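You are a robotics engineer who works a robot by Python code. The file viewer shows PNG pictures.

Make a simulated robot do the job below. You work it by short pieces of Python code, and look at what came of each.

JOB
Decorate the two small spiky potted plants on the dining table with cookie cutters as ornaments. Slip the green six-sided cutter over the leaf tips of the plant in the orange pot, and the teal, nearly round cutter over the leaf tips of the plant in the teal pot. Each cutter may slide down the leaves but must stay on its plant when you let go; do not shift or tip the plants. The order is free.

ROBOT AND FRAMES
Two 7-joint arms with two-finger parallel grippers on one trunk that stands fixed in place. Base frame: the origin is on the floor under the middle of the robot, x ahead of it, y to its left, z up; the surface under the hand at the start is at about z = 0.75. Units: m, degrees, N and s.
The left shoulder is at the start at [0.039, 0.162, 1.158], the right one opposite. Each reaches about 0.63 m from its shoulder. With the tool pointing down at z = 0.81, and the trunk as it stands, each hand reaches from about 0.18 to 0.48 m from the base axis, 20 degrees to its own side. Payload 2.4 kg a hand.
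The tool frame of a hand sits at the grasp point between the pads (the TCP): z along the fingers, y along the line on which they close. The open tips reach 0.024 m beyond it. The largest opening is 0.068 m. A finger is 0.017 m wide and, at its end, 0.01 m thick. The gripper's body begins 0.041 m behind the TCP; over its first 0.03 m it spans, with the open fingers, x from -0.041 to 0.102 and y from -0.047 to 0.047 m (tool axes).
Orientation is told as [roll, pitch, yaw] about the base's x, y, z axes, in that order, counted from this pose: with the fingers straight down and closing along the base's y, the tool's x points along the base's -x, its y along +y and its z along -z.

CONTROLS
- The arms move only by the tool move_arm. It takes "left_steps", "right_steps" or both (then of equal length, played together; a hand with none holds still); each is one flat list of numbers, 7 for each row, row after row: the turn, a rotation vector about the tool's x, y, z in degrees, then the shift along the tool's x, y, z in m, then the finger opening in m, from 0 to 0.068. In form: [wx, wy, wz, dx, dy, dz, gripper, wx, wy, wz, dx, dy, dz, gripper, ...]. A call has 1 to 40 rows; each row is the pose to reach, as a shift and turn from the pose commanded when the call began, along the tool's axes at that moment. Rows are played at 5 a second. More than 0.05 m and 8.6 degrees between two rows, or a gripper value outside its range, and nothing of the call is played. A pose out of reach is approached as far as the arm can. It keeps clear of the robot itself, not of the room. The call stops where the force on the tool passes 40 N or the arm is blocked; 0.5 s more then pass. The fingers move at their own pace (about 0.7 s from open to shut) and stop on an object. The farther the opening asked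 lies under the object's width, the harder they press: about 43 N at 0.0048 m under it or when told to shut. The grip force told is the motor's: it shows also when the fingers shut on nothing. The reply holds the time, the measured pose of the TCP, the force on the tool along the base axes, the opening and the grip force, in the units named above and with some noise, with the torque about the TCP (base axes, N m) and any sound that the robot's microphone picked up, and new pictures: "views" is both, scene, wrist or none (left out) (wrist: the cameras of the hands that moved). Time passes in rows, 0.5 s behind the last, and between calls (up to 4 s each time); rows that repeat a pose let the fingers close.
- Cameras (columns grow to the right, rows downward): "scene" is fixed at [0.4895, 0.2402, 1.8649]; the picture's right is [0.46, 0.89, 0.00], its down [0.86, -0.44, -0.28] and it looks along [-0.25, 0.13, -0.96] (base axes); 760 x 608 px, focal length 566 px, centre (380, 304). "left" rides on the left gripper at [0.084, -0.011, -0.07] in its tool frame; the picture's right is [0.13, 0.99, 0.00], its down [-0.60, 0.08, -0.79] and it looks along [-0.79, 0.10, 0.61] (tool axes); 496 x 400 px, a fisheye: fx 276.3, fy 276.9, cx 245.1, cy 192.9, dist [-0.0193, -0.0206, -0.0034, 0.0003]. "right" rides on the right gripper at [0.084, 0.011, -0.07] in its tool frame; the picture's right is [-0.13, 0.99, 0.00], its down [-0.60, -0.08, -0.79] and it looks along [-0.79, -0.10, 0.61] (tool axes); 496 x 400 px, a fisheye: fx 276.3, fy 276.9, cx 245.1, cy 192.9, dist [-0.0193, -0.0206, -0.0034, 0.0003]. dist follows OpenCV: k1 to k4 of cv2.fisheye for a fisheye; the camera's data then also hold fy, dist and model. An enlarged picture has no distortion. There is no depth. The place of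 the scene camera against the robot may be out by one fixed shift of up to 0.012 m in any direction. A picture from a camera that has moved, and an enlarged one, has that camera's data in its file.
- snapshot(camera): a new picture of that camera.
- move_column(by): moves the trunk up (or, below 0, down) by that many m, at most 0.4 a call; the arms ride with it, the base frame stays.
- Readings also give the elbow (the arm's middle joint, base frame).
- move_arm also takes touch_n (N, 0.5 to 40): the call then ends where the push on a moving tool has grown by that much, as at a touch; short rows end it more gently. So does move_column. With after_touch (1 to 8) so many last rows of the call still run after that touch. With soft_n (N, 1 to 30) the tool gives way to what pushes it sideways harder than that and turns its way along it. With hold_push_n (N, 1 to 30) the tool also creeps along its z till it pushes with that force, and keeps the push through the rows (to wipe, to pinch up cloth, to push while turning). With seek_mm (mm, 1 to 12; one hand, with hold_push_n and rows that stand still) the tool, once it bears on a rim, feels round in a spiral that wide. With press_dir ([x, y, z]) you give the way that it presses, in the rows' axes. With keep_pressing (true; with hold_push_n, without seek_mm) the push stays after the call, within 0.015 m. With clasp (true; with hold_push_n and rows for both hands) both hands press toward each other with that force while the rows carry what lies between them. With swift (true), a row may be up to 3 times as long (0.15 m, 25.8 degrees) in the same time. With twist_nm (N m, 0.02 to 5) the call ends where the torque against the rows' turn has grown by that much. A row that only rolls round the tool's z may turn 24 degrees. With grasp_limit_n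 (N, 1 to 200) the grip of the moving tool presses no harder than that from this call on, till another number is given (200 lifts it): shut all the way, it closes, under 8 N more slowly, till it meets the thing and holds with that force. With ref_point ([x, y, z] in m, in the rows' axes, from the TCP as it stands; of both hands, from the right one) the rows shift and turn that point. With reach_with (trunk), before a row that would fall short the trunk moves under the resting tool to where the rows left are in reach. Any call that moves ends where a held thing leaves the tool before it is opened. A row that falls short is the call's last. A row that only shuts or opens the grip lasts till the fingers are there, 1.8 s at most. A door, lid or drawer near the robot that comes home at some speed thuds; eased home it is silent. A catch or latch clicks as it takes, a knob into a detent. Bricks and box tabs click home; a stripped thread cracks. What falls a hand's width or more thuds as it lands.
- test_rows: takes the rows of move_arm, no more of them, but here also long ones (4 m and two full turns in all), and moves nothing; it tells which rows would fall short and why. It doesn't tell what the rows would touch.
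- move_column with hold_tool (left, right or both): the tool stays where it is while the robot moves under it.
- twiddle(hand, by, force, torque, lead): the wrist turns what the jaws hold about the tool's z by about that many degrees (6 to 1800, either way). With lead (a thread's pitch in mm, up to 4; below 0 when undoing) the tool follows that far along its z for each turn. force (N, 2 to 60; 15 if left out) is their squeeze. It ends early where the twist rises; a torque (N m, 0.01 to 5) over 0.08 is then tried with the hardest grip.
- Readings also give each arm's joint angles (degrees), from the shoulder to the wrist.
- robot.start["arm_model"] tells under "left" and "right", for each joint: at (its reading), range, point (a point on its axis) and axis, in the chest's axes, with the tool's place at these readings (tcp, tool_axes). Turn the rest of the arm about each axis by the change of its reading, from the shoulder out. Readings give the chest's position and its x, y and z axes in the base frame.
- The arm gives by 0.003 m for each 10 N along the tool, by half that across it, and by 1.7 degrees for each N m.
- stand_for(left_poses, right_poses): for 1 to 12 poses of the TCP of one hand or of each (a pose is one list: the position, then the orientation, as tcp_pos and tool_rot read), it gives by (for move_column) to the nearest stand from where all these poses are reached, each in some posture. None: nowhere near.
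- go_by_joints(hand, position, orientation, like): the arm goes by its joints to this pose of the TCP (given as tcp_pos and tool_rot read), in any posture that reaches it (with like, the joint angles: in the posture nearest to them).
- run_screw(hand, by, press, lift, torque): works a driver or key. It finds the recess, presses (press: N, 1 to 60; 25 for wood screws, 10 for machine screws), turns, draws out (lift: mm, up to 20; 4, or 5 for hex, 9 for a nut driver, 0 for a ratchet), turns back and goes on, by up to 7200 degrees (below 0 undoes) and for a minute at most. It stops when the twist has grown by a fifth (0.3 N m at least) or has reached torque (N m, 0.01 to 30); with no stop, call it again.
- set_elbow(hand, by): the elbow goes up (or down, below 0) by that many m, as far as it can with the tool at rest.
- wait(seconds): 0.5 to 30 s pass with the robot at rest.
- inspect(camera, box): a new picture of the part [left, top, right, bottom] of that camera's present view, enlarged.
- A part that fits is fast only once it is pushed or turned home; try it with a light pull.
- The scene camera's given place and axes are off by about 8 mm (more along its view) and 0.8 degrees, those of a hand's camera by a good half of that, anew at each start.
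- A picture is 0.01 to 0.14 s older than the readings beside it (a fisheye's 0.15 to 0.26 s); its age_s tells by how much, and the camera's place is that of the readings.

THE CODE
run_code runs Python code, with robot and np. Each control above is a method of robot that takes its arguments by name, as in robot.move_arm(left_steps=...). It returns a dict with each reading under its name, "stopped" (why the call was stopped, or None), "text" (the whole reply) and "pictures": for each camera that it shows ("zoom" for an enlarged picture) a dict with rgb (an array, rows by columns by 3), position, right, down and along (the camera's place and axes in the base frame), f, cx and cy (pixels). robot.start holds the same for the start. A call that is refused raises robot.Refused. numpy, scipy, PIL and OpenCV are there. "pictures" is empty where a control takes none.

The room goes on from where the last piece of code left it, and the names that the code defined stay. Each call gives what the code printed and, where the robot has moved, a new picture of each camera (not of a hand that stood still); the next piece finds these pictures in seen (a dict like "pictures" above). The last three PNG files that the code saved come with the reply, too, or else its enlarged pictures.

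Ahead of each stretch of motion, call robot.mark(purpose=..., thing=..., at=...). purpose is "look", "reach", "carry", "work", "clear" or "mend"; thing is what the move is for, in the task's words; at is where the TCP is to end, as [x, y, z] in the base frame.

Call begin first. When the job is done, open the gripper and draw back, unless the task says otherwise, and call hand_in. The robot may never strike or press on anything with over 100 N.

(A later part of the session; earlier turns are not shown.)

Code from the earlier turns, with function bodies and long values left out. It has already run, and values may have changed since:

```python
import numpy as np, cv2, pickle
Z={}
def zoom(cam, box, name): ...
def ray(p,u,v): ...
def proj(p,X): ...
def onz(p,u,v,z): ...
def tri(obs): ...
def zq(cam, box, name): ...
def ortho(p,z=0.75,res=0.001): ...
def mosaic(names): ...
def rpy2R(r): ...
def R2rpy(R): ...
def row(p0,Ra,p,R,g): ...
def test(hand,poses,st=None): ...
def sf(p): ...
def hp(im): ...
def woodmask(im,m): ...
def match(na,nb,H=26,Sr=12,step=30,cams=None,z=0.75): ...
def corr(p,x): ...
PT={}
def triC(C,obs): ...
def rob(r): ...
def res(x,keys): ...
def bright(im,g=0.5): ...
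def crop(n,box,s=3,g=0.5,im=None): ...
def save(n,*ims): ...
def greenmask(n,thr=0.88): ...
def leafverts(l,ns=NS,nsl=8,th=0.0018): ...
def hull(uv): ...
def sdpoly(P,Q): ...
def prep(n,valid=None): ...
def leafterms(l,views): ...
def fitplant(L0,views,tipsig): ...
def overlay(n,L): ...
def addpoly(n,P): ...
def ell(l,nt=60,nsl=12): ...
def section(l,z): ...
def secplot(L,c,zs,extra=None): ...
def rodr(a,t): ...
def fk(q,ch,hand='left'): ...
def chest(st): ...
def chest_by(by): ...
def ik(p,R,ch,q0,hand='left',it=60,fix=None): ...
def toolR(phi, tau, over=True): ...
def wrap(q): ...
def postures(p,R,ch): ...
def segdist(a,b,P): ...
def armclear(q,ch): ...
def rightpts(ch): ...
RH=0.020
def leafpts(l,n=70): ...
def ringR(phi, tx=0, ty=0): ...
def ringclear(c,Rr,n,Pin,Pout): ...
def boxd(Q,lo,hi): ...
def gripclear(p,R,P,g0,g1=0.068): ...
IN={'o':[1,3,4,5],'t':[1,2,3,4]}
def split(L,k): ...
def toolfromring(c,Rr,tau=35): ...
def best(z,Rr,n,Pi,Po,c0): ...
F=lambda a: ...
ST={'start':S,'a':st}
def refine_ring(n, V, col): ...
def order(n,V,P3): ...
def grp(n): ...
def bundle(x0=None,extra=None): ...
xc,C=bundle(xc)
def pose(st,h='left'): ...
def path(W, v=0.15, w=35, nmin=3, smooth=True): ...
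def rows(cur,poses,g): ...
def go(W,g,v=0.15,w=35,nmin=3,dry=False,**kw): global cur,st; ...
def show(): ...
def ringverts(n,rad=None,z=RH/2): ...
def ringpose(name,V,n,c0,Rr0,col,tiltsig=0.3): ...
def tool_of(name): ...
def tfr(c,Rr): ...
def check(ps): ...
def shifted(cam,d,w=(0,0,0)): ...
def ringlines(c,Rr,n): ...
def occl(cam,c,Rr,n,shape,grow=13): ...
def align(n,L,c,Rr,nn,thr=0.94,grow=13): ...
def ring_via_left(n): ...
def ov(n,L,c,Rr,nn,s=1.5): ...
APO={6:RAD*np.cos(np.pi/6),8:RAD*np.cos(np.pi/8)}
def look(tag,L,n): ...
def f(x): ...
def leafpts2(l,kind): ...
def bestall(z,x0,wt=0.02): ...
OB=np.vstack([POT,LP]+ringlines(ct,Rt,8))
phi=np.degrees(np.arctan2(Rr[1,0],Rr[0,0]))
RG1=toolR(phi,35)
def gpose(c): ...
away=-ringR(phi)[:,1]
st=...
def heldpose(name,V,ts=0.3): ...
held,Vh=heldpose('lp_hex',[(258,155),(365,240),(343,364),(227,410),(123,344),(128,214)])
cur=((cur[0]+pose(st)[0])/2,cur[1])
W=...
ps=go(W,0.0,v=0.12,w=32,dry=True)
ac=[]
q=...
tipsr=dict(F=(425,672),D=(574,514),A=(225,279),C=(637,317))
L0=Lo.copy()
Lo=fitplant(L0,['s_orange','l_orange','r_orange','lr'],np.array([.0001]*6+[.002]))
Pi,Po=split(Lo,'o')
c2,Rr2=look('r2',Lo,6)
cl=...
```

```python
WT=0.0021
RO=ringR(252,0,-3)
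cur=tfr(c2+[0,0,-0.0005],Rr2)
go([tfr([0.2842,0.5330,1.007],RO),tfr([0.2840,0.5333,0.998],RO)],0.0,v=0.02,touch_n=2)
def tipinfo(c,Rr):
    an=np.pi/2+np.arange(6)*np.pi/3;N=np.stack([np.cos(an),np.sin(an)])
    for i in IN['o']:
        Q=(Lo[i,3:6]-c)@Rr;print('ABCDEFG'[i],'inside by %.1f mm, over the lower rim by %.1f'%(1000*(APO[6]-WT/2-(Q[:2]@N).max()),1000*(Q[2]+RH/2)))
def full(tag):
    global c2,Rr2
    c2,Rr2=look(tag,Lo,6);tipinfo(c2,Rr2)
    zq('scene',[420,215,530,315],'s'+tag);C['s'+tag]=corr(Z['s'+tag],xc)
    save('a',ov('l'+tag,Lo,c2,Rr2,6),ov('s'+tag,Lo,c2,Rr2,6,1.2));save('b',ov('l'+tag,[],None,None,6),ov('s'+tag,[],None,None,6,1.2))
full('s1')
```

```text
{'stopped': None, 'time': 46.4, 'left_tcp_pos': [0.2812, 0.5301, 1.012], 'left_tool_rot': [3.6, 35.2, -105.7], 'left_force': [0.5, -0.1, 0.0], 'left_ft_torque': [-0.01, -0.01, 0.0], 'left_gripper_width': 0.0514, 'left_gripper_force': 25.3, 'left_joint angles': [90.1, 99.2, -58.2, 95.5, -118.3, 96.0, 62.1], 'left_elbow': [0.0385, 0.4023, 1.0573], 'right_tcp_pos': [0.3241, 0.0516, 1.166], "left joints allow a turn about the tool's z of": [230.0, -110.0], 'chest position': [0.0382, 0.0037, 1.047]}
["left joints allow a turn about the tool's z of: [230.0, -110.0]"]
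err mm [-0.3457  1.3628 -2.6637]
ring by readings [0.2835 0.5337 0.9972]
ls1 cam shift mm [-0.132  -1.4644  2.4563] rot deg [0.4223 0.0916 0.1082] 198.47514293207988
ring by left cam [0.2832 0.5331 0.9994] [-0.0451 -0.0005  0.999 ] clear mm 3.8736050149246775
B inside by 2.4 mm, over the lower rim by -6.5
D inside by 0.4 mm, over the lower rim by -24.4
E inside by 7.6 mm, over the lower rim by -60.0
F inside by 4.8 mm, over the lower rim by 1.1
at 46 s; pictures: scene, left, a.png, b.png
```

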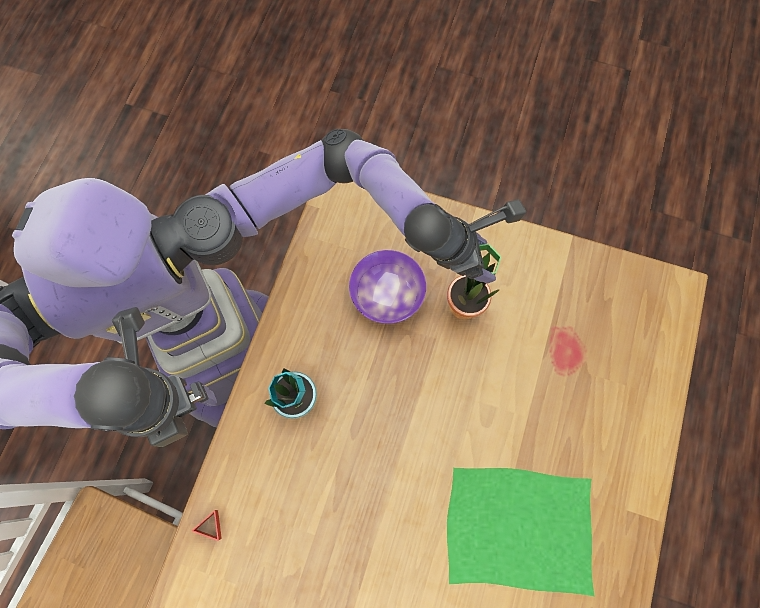

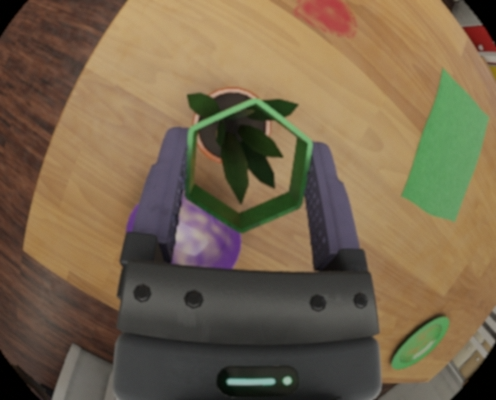

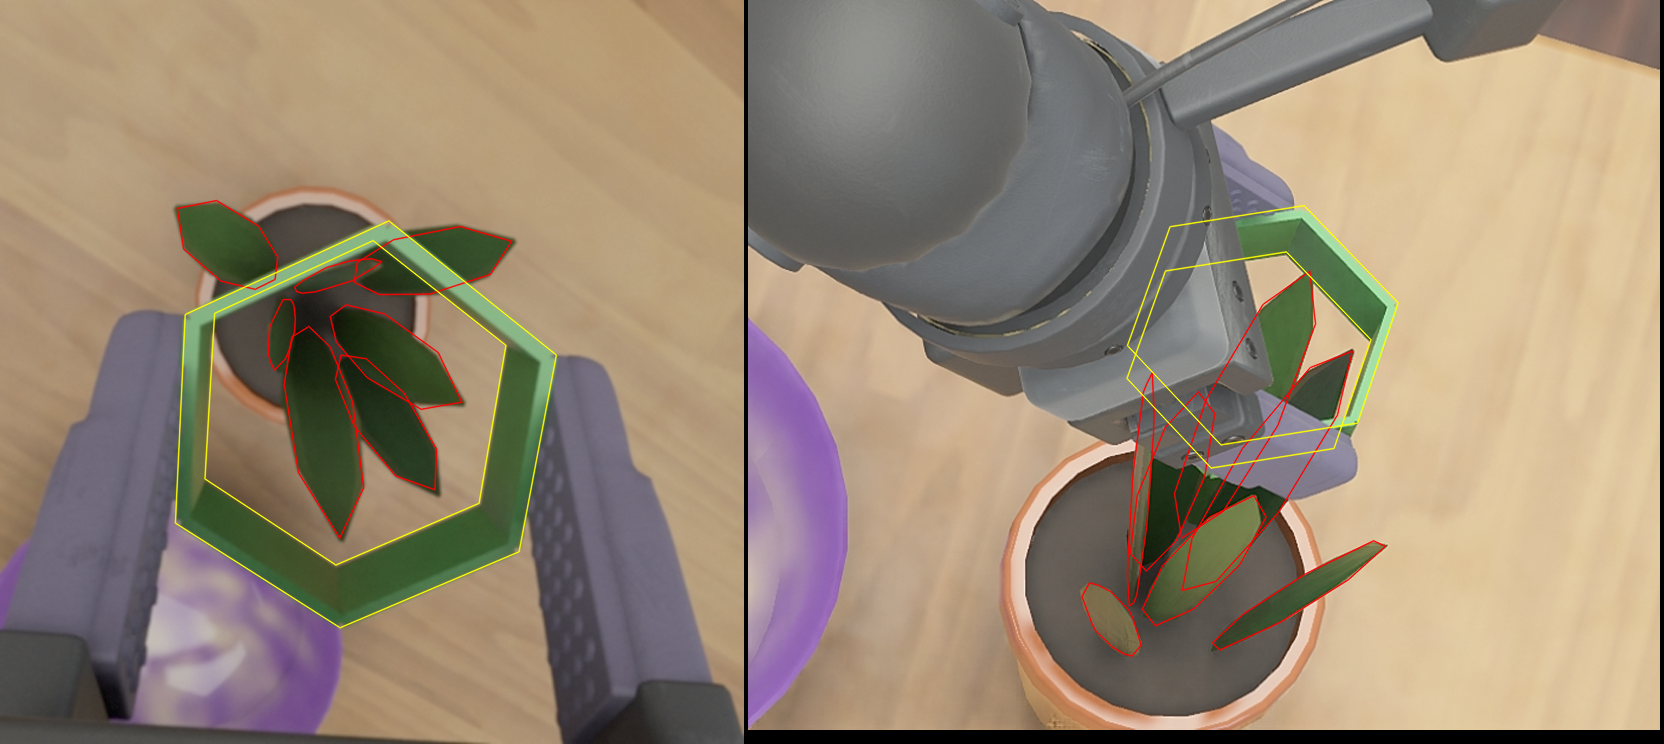

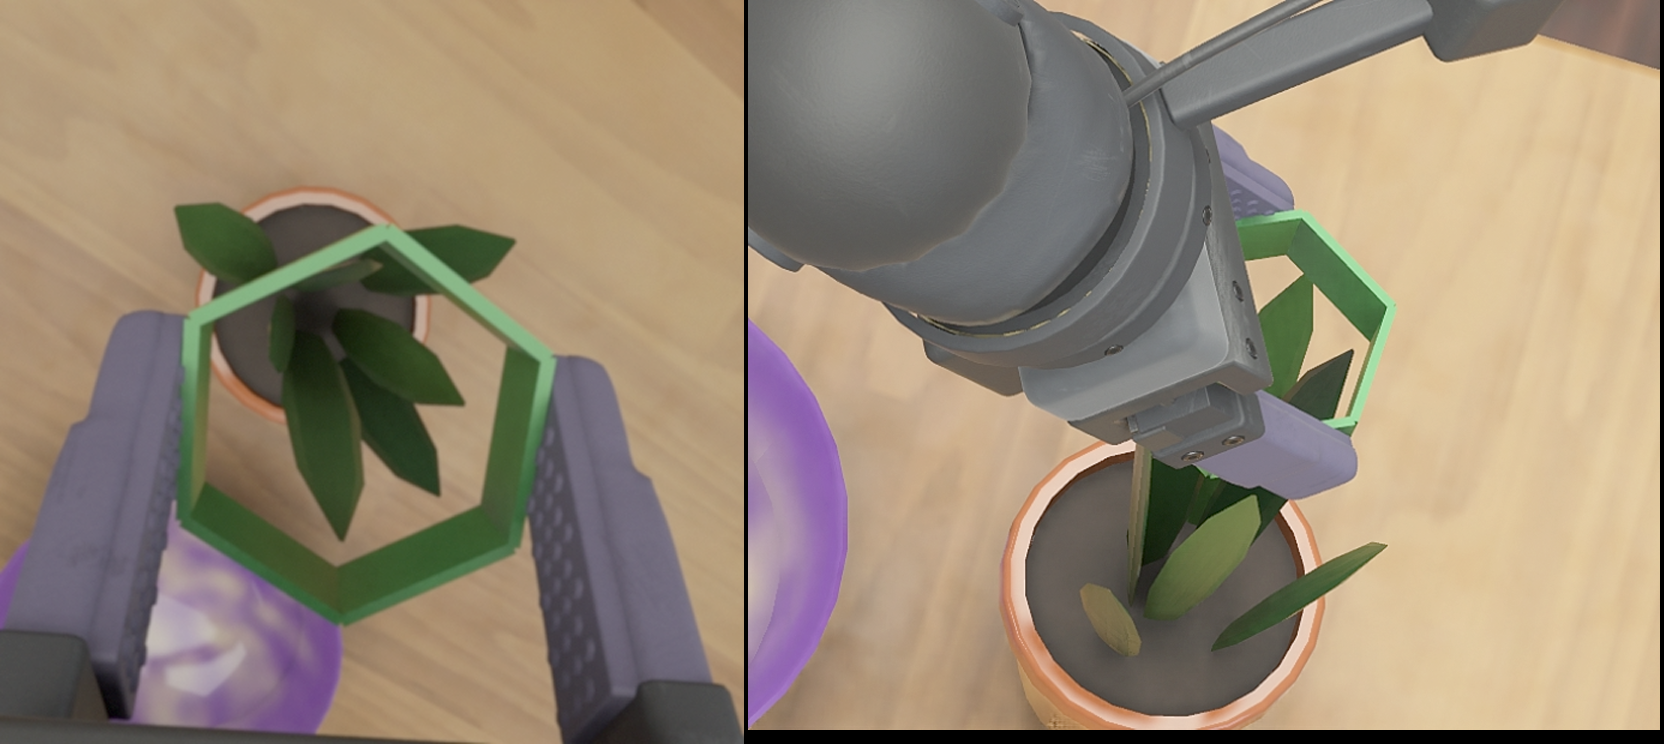

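```python
cur=tfr([0.2836,0.5330,0.9982],RO)
go([tfr([0.2846,0.5339,0.993],RO),tfr([0.2859,0.5341,0.981],RO)],0.0,v=0.014,touch_n=2)
full('s2')
```

```text
{'stopped': None, 'time': 48.4, 'left_tcp_pos': [0.2827, 0.5301, 0.9981], 'left_tool_rot': [3.6, 35.3, -105.8], 'left_force': [-0.1, 0.5, -0.6], 'left_ft_torque': [0.03, -0.04, 0.02], 'left_gripper_width': 0.0514, 'left_gripper_force': 25.2, 'left_joint angles': [88.3, 100.5, -61.0, 96.5, -117.8, 91.8, 64.3], 'left_elbow': [0.0385, 0.4002, 1.0639], 'right_tcp_pos': [0.3241, 0.0517, 1.166], "left joints allow a turn about the tool's z of": [240.0, -110.0], 'chest position': [0.0382, 0.0037, 1.047]}
["left joints allow a turn about the tool's z of: [240.0, -110.0]"]
err mm [-0.7457  0.5628  0.4363]
ring by readings [0.2859 0.5342 0.9798]
ls2 cam shift mm [0.3528 0.3759 4.4403] rot deg [0.1728 0.2349 0.2484] 309.36591617595036
ring by left cam [0.2859 0.535  0.9841] [-0.0447  0.0034  0.999 ] clear mm 1.0913115077958297
B inside by 3.7 mm, over the lower rim by 9.0
D inside by 1.7 mm, over the lower rim by -9.0
E inside by 6.2 mm, over the lower rim by -44.5
F inside by 2.1 mm, over the lower rim by 16.4
at 48 s; pictures: scene, left, a.png, b.png
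```

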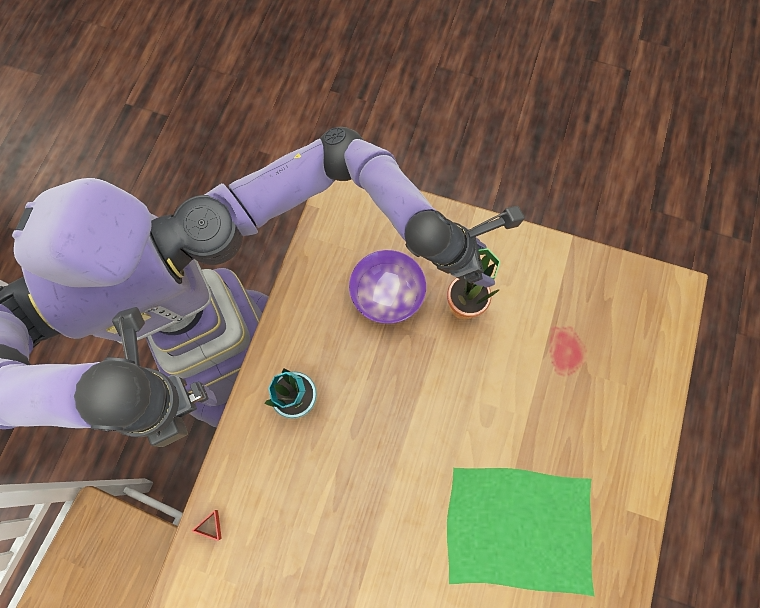

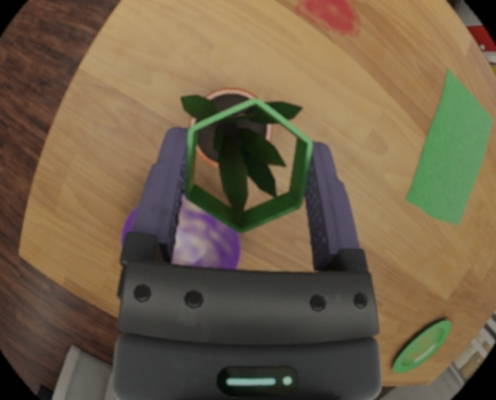

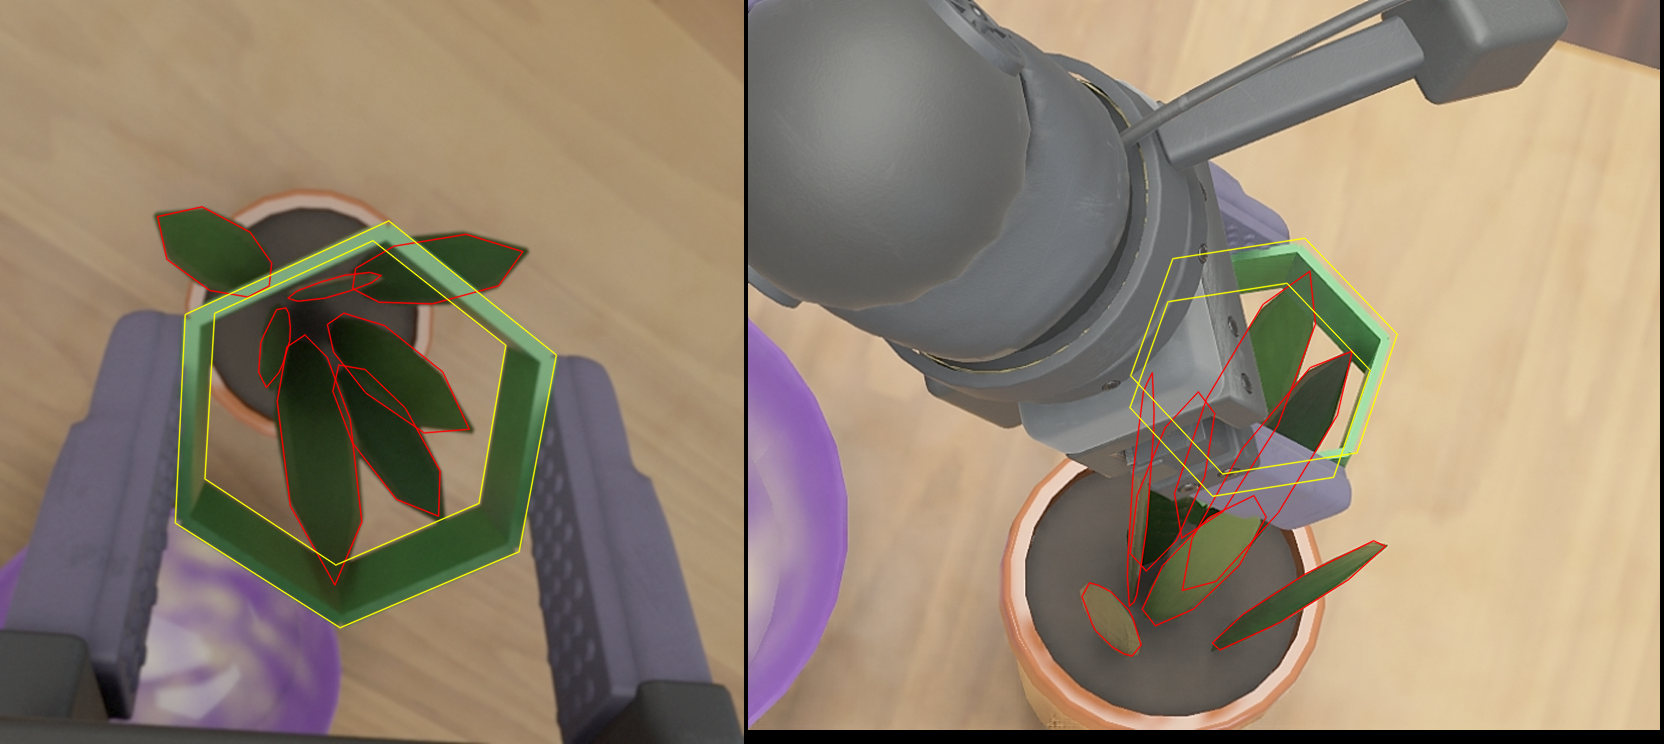

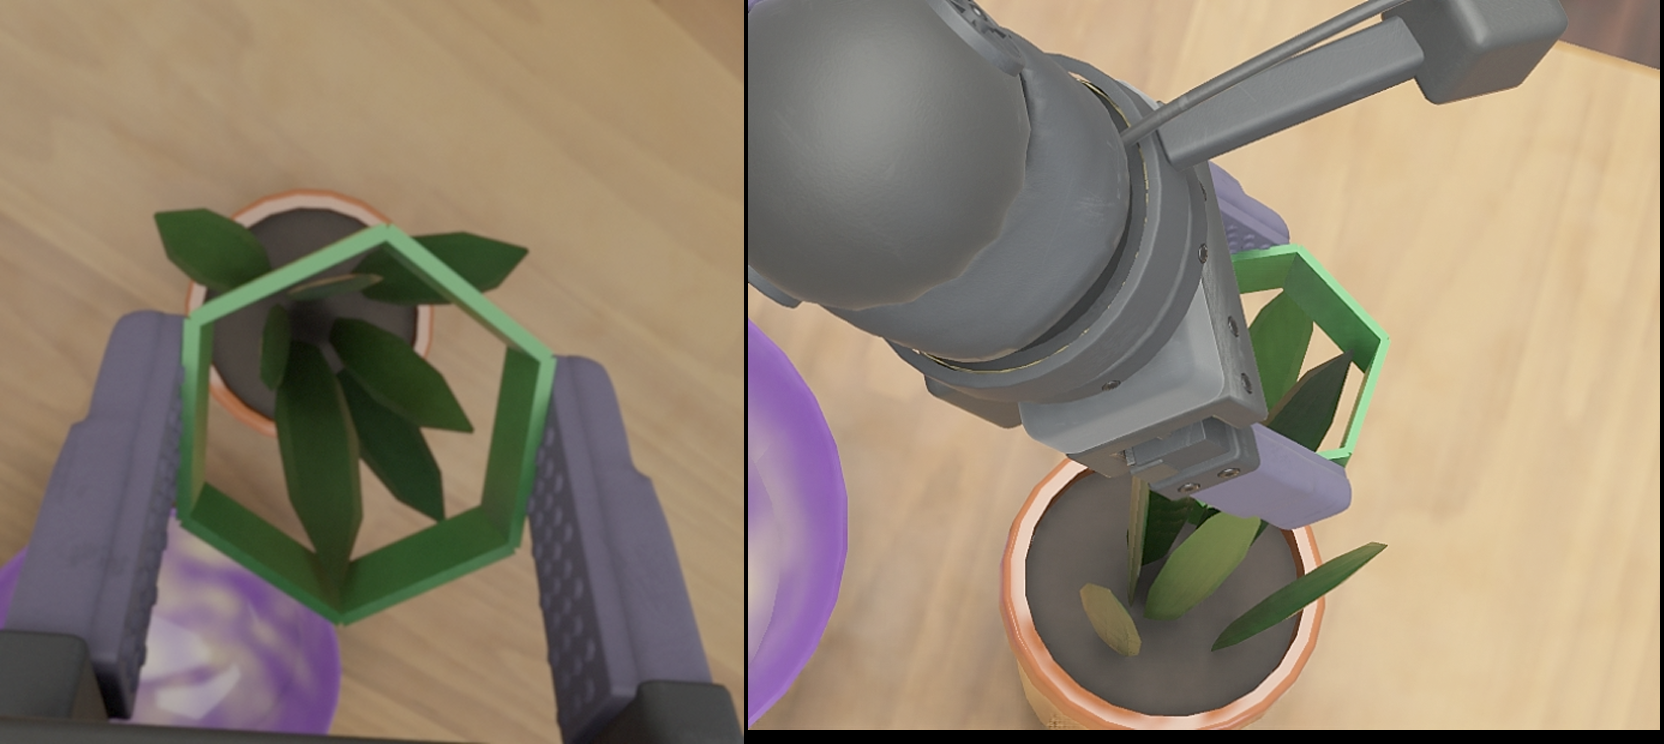

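```python
cur=tfr([0.2859,0.5342,0.9813],RO)
go([tfr([0.2868,0.5338,0.975],RO),tfr([0.2871,0.5338,0.963],ringR(252,0,-2.5)),tfr([0.2874,0.5339,0.949],ringR(251.5,0,-0.7))],0.0,v=0.016,touch_n=2)
full('s3')
```

```text
{'stopped': None, 'time': 51.3, 'left_tcp_pos': [0.2833, 0.5313, 0.9644], 'left_tool_rot': [1.5, 34.8, -107.4], 'left_force': [0.1, -0.3, 1.0], 'left_ft_torque': [0.0, 0.08, 0.0], 'left_gripper_width': 0.0514, 'left_gripper_force': 25.0, 'left_joint angles': [84.8, 101.9, -66.1, 98.1, -117.7, 85.8, 67.5], 'left_elbow': [0.0325, 0.4008, 1.0613], 'right_tcp_pos': [0.324, 0.0517, 1.166], "left joints allow a turn about the tool's z of": [240.0, -100.0], 'chest position': [0.0381, 0.0037, 1.047]}
["left joints allow a turn about the tool's z of: [240.0, -100.0]"]
err mm [-2.2767  1.9488 -1.3483]
ring by readings [0.2863 0.5341 0.9468]
ls3 cam shift mm [ 0.1397 -0.7084  3.0675] rot deg [ 0.2524 -0.0699  0.1824] 285.04930120587215
ring by left cam [0.2867 0.5339 0.9498] [-0.0165  0.0021  0.9999] clear mm 1.4177479948297942
B inside by 2.7 mm, over the lower rim by 43.4
D inside by 1.7 mm, over the lower rim by 26.0
E inside by 7.2 mm, over the lower rim by -10.7
F inside by 2.6 mm, over the lower rim by 50.5
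at 51 s; pictures: scene, left, a.png, b.png
```

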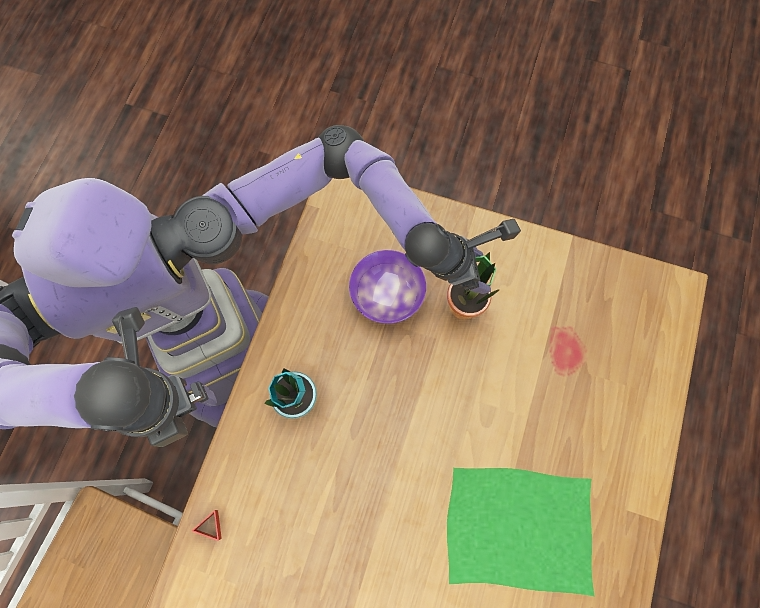

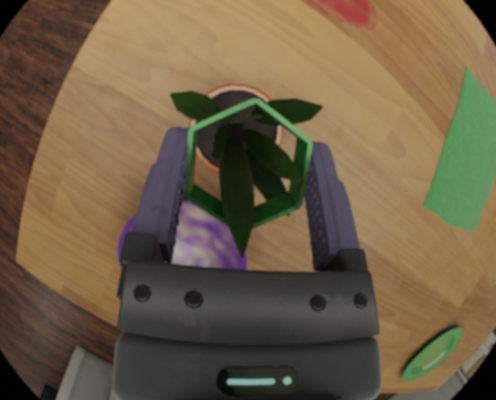

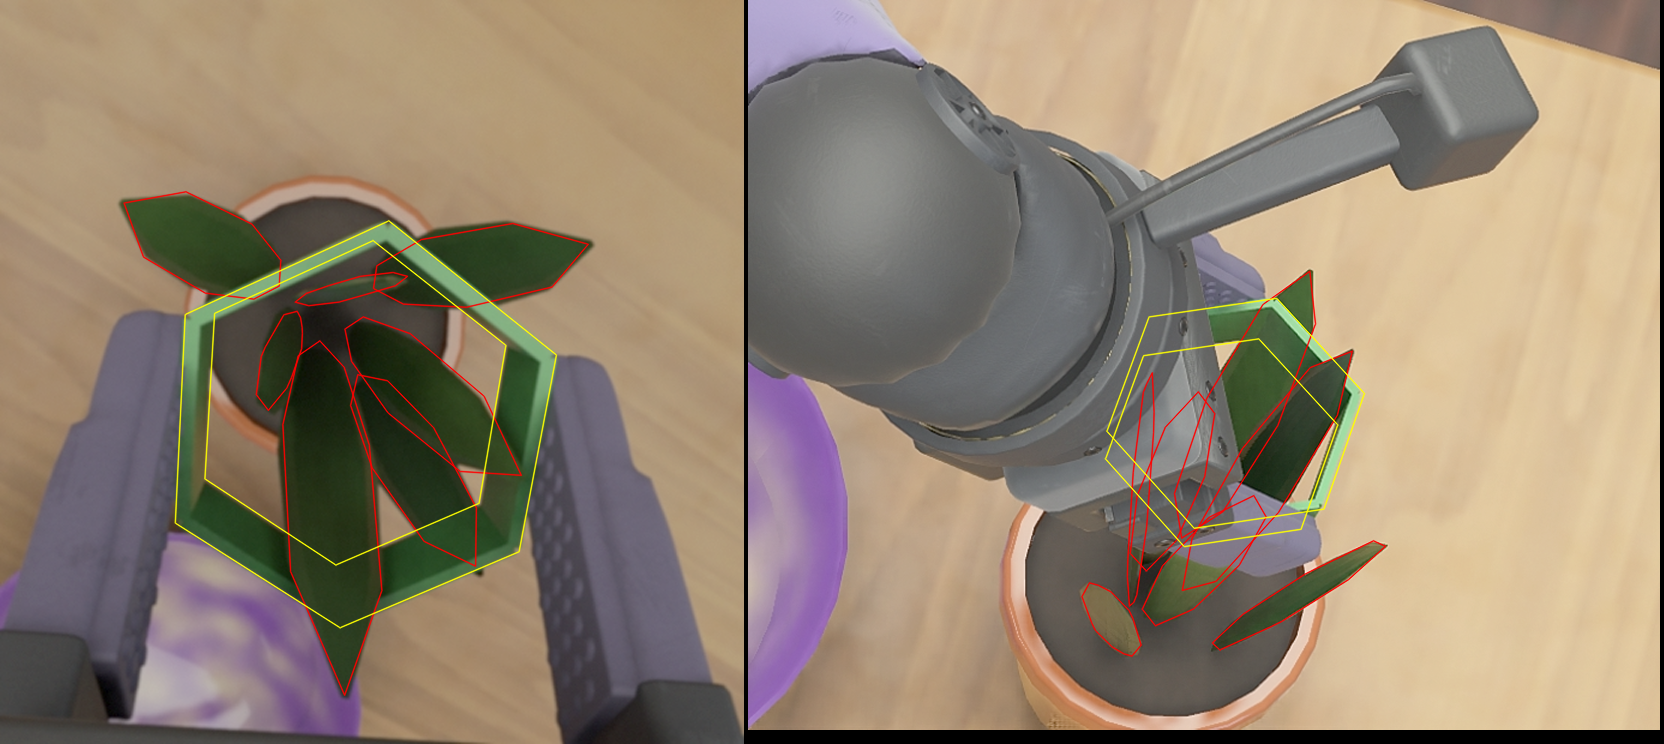

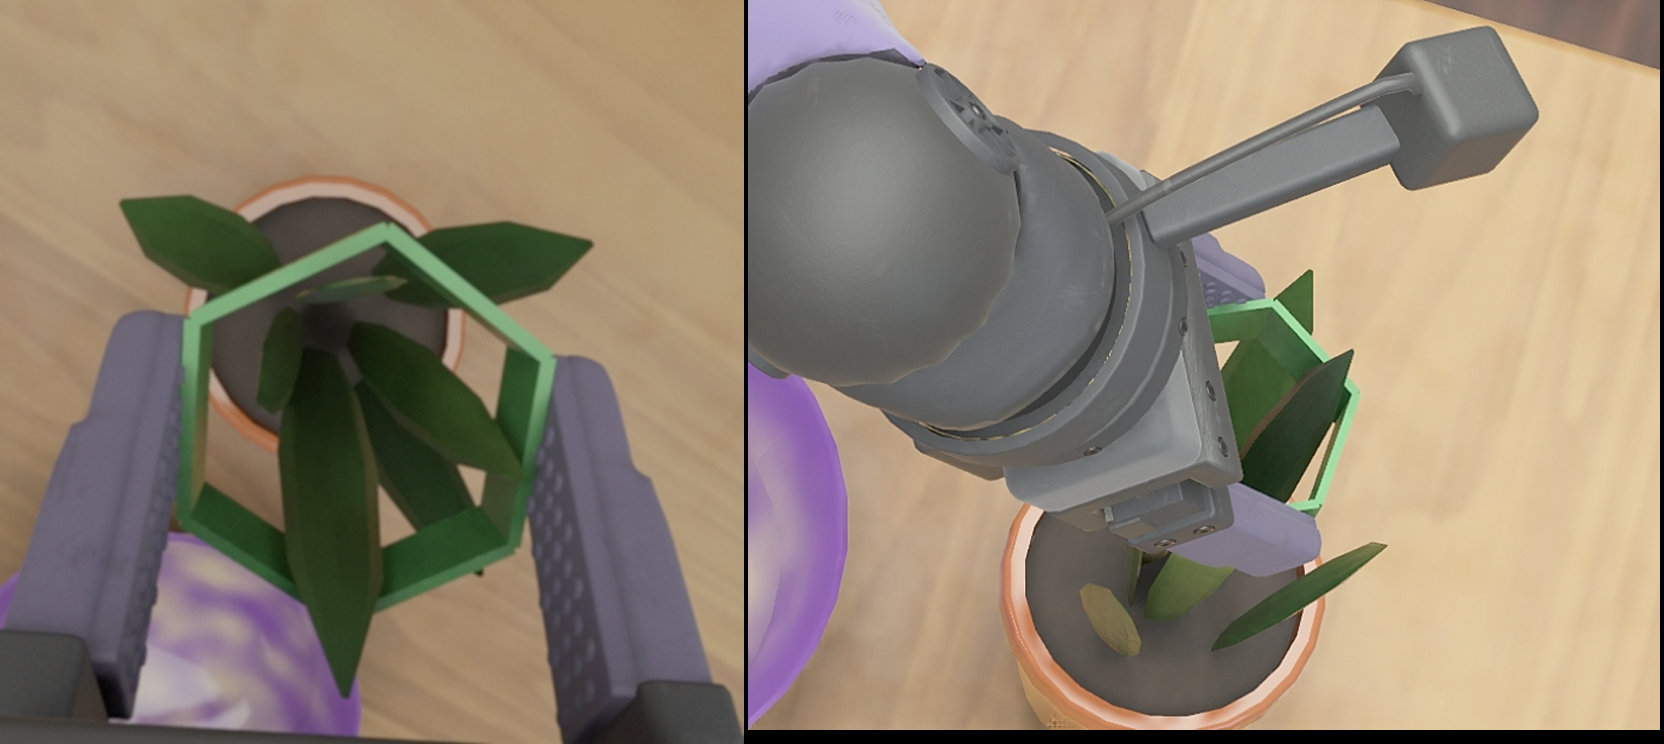

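```python
cur=pose(st)
pend=cur[0]-0.10*cur[1][:,2]+[0,-0.01,0.02]
robot.mark(purpose='clear',thing='green cutter on the plant in the orange pot',at=F(pend))
st=robot.move_arm(left_steps=[0,0,0,0,0,0,0.068]);show()
zq('left',[140,60,360,250],'lt');zq('scene',[420,215,530,315],'st')
for n in('lt','st'): C[n]=corr(Z[n],xc)
save('a',ov('lt',[],None,None,6),ov('st',Lo,None,None,6,1.2))
W=[(cur[0]-0.03*cur[1][:,2]+[0,0,0.01],cur[1]),(pend,cur[1])]
ps=go(W,0.068,v=0.1,dry=True);print(pend,np.array([gripclear(p,R,np.vstack([Pi,Po]),0.068) for p,R in ps]).T)
```

```text
{'stopped': None, 'time': 52.1, 'left_tcp_pos': [0.2856, 0.5316, 0.9636], 'left_tool_rot': [1.3, 34.7, -107.3], 'left_force': [0.3, -0.5, 0.2], 'left_mean force': [-0.34, -0.02, -0.41], 'left_ft_torque': [-0.01, 0.02, -0.01], 'left_gripper_width': 0.0677, 'left_gripper_force': 0.1, 'left_joint angles': [84.8, 101.6, -66.0, 97.8, -117.7, 85.9, 67.4], 'left_elbow': [0.0346, 0.3988, 1.0599], 'right_tcp_pos': [0.324, 0.0517, 1.166], "left joints allow a turn about the tool's z of": [240.0, -100.0], 'chest position': [0.0381, 0.0037, 1.047]}
["left joints allow a turn about the tool's z of: [240.0, -100.0]"]
9 every row is in reach
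[0.2637 0.4676 1.0665] [[0.0091 0.0091 0.0148 0.0301 0.035  0.0448 0.0582 0.0685 0.072 ]
 [0.013  0.0257 0.0432 0.0607 0.0783 0.096  0.1138 0.1259 0.13  ]]
at 52 s; pictures: scene, left, a.png
```

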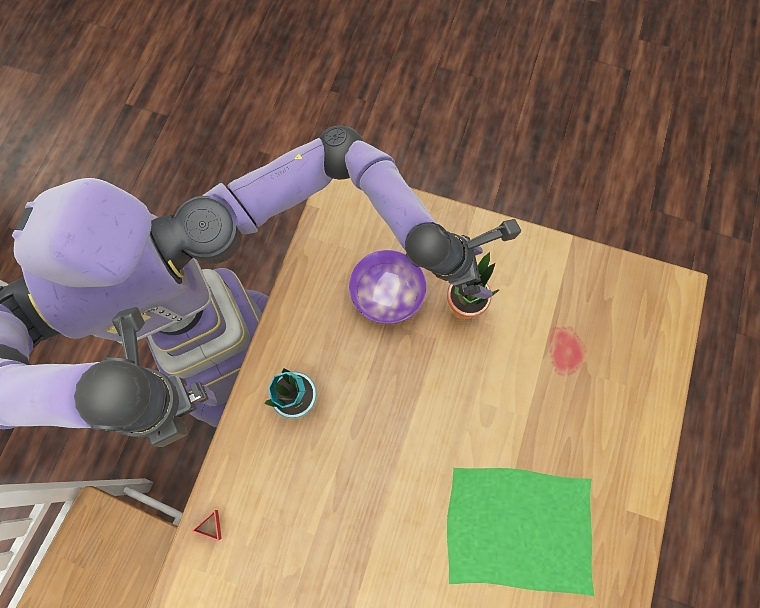

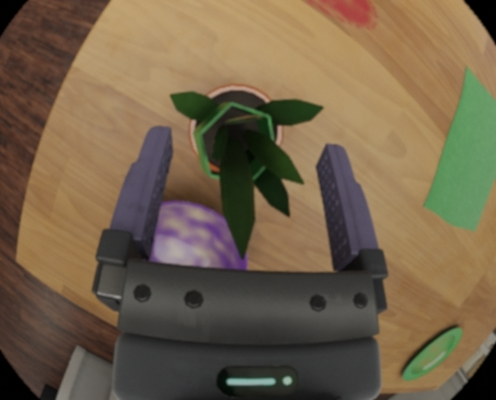

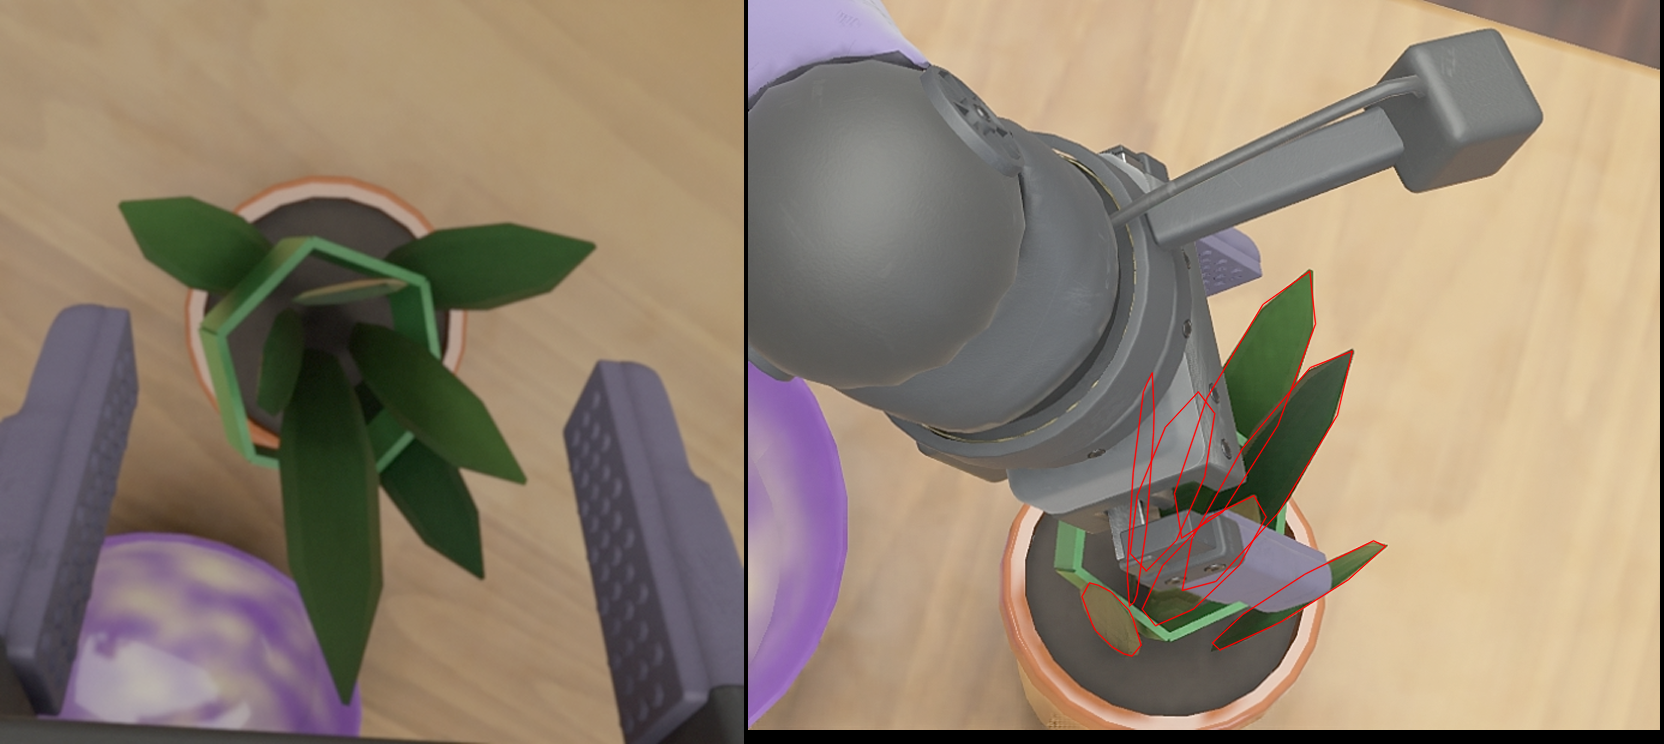

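```python
cur=pose(st)
pend=cur[0]-0.125*cur[1][:,2]+[0,-0.03,0.02]
W=[(cur[0]-0.03*cur[1][:,2]+[0,0,0.01],cur[1]),(pend,cur[1])]
ps=path([cur]+W,0.1);t=robot.test_rows(left_steps=rows(cur,ps,0.068))['text'];print(t)
if 'every row' not in t:
    pend=cur[0]-0.10*cur[1][:,2]+[0,-0.01,0.02];W[1]=(pend,cur[1])
robot.mark(purpose='clear',thing='green cutter on the plant in the orange pot',at=F(pend))
go(W,0.068,v=0.1)
zq('scene',[420,240,530,330],'sz_o');zq('scene',[240,350,350,440],'sz_t');zq('left',[170,10,310,150],'lz')
save('a',Z['s_orange']['rgb'],Z['sz_o']['rgb']);save('b',Z['s_teal']['rgb'],Z['sz_t']['rgb']);save('c',bright(Z['lz']['rgb'],.7))
```

```text
every row is in reach
{'stopped': None, 'time': 55.1, 'left_tcp_pos': [0.2597, 0.4339, 1.0868], 'left_tool_rot': [1.5, 34.6, -107.3], 'left_force': [0.4, -0.1, -1.2], 'left_ft_torque': [-0.02, -0.01, 0.03], 'left_gripper_width': 0.0677, 'left_gripper_force': 0.1, 'left_joint angles': [43.5, 105.5, -0.2, 110.7, -101.2, 113.6, 77.5], 'left_elbow': [0.039, 0.3923, 1.1135], 'right_tcp_pos': [0.3239, 0.0516, 1.166], "left joints allow a turn about the tool's z of": [250.0, -70.0], 'chest position': [0.0385, 0.0028, 1.0485]}
["left joints allow a turn about the tool's z of: [250.0, -70.0]"]
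err mm [-2.0366 -0.6201  0.4584]
at 55 s; pictures: scene, left, a.png, b.png, c.png
```

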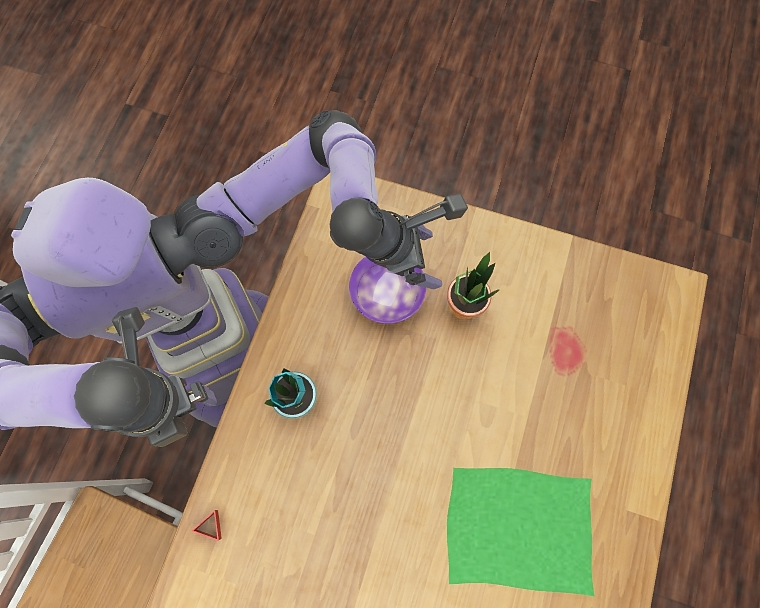

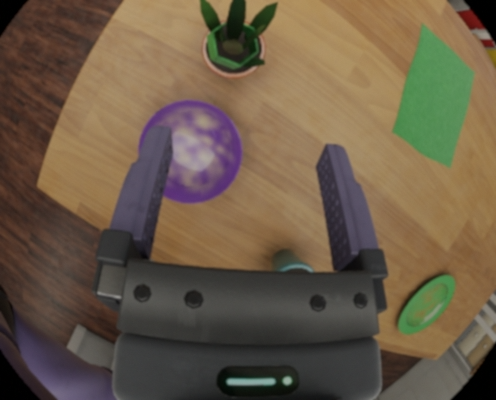

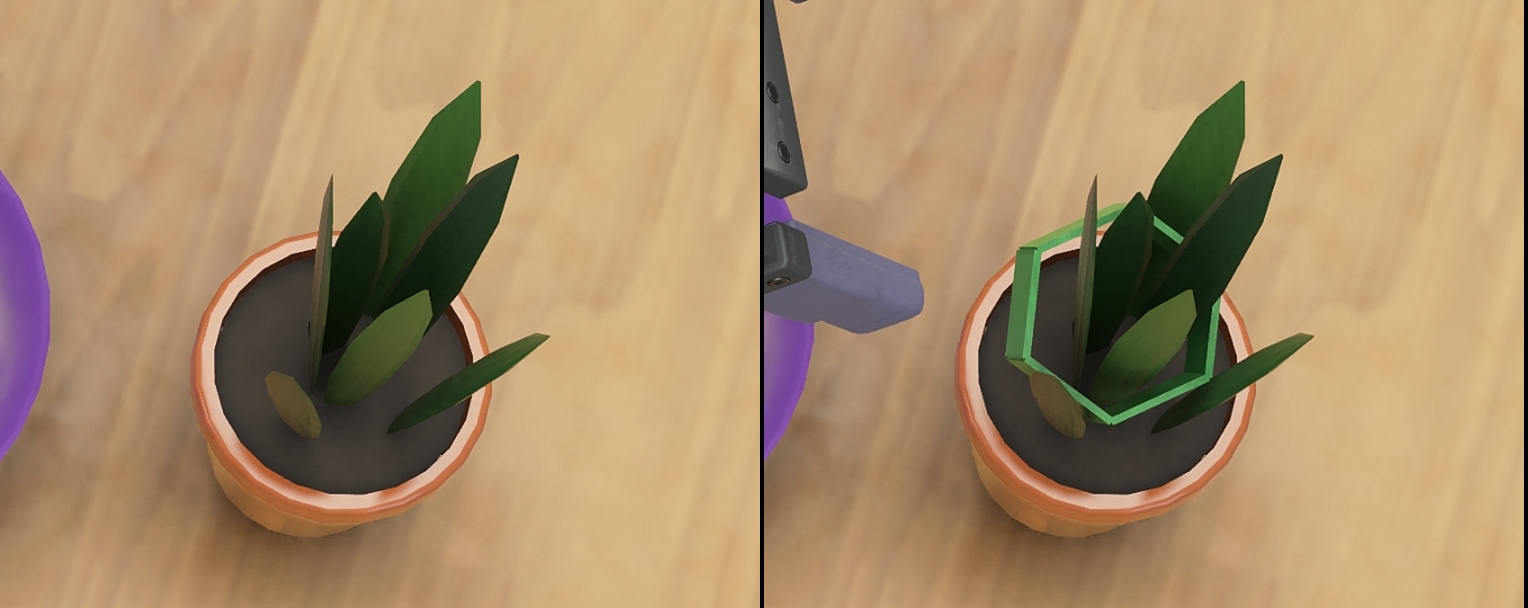

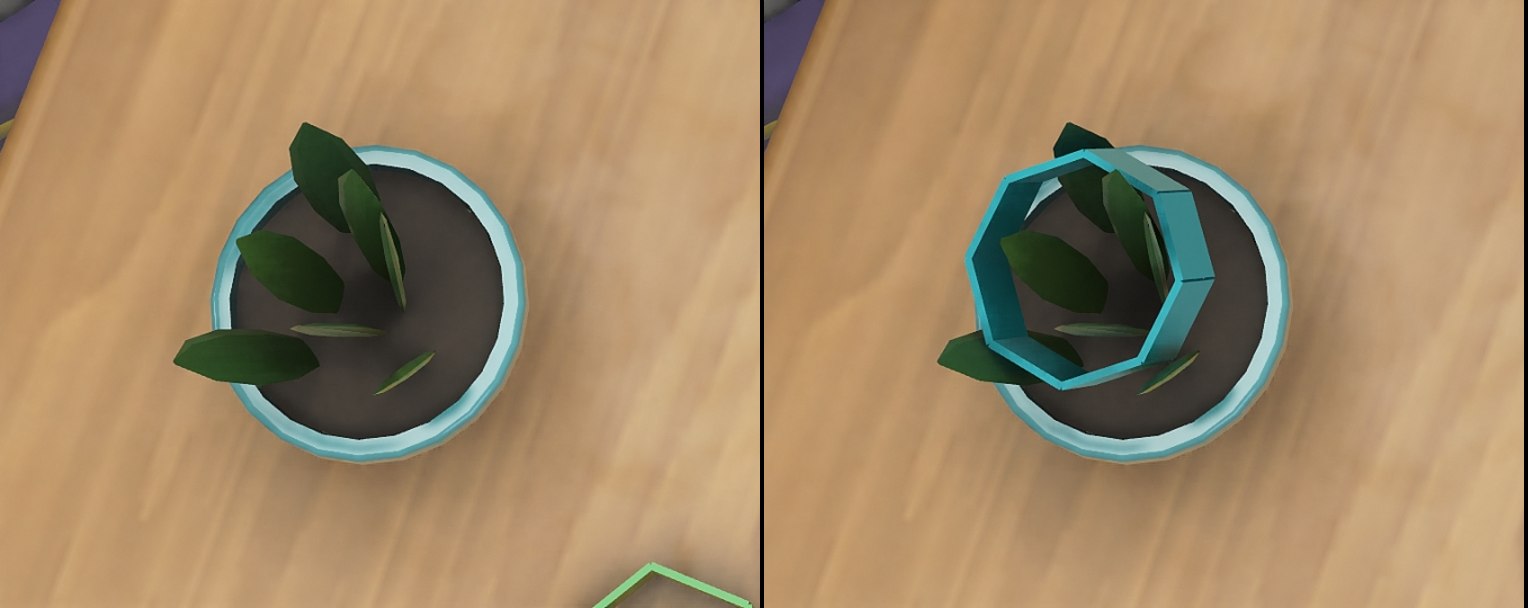

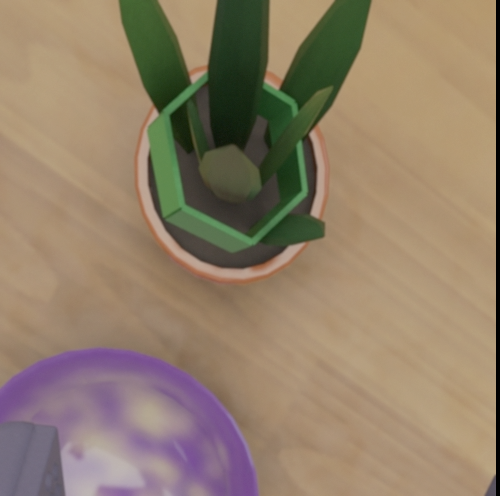

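Request:
hand_in()

```text
Handed in.
```

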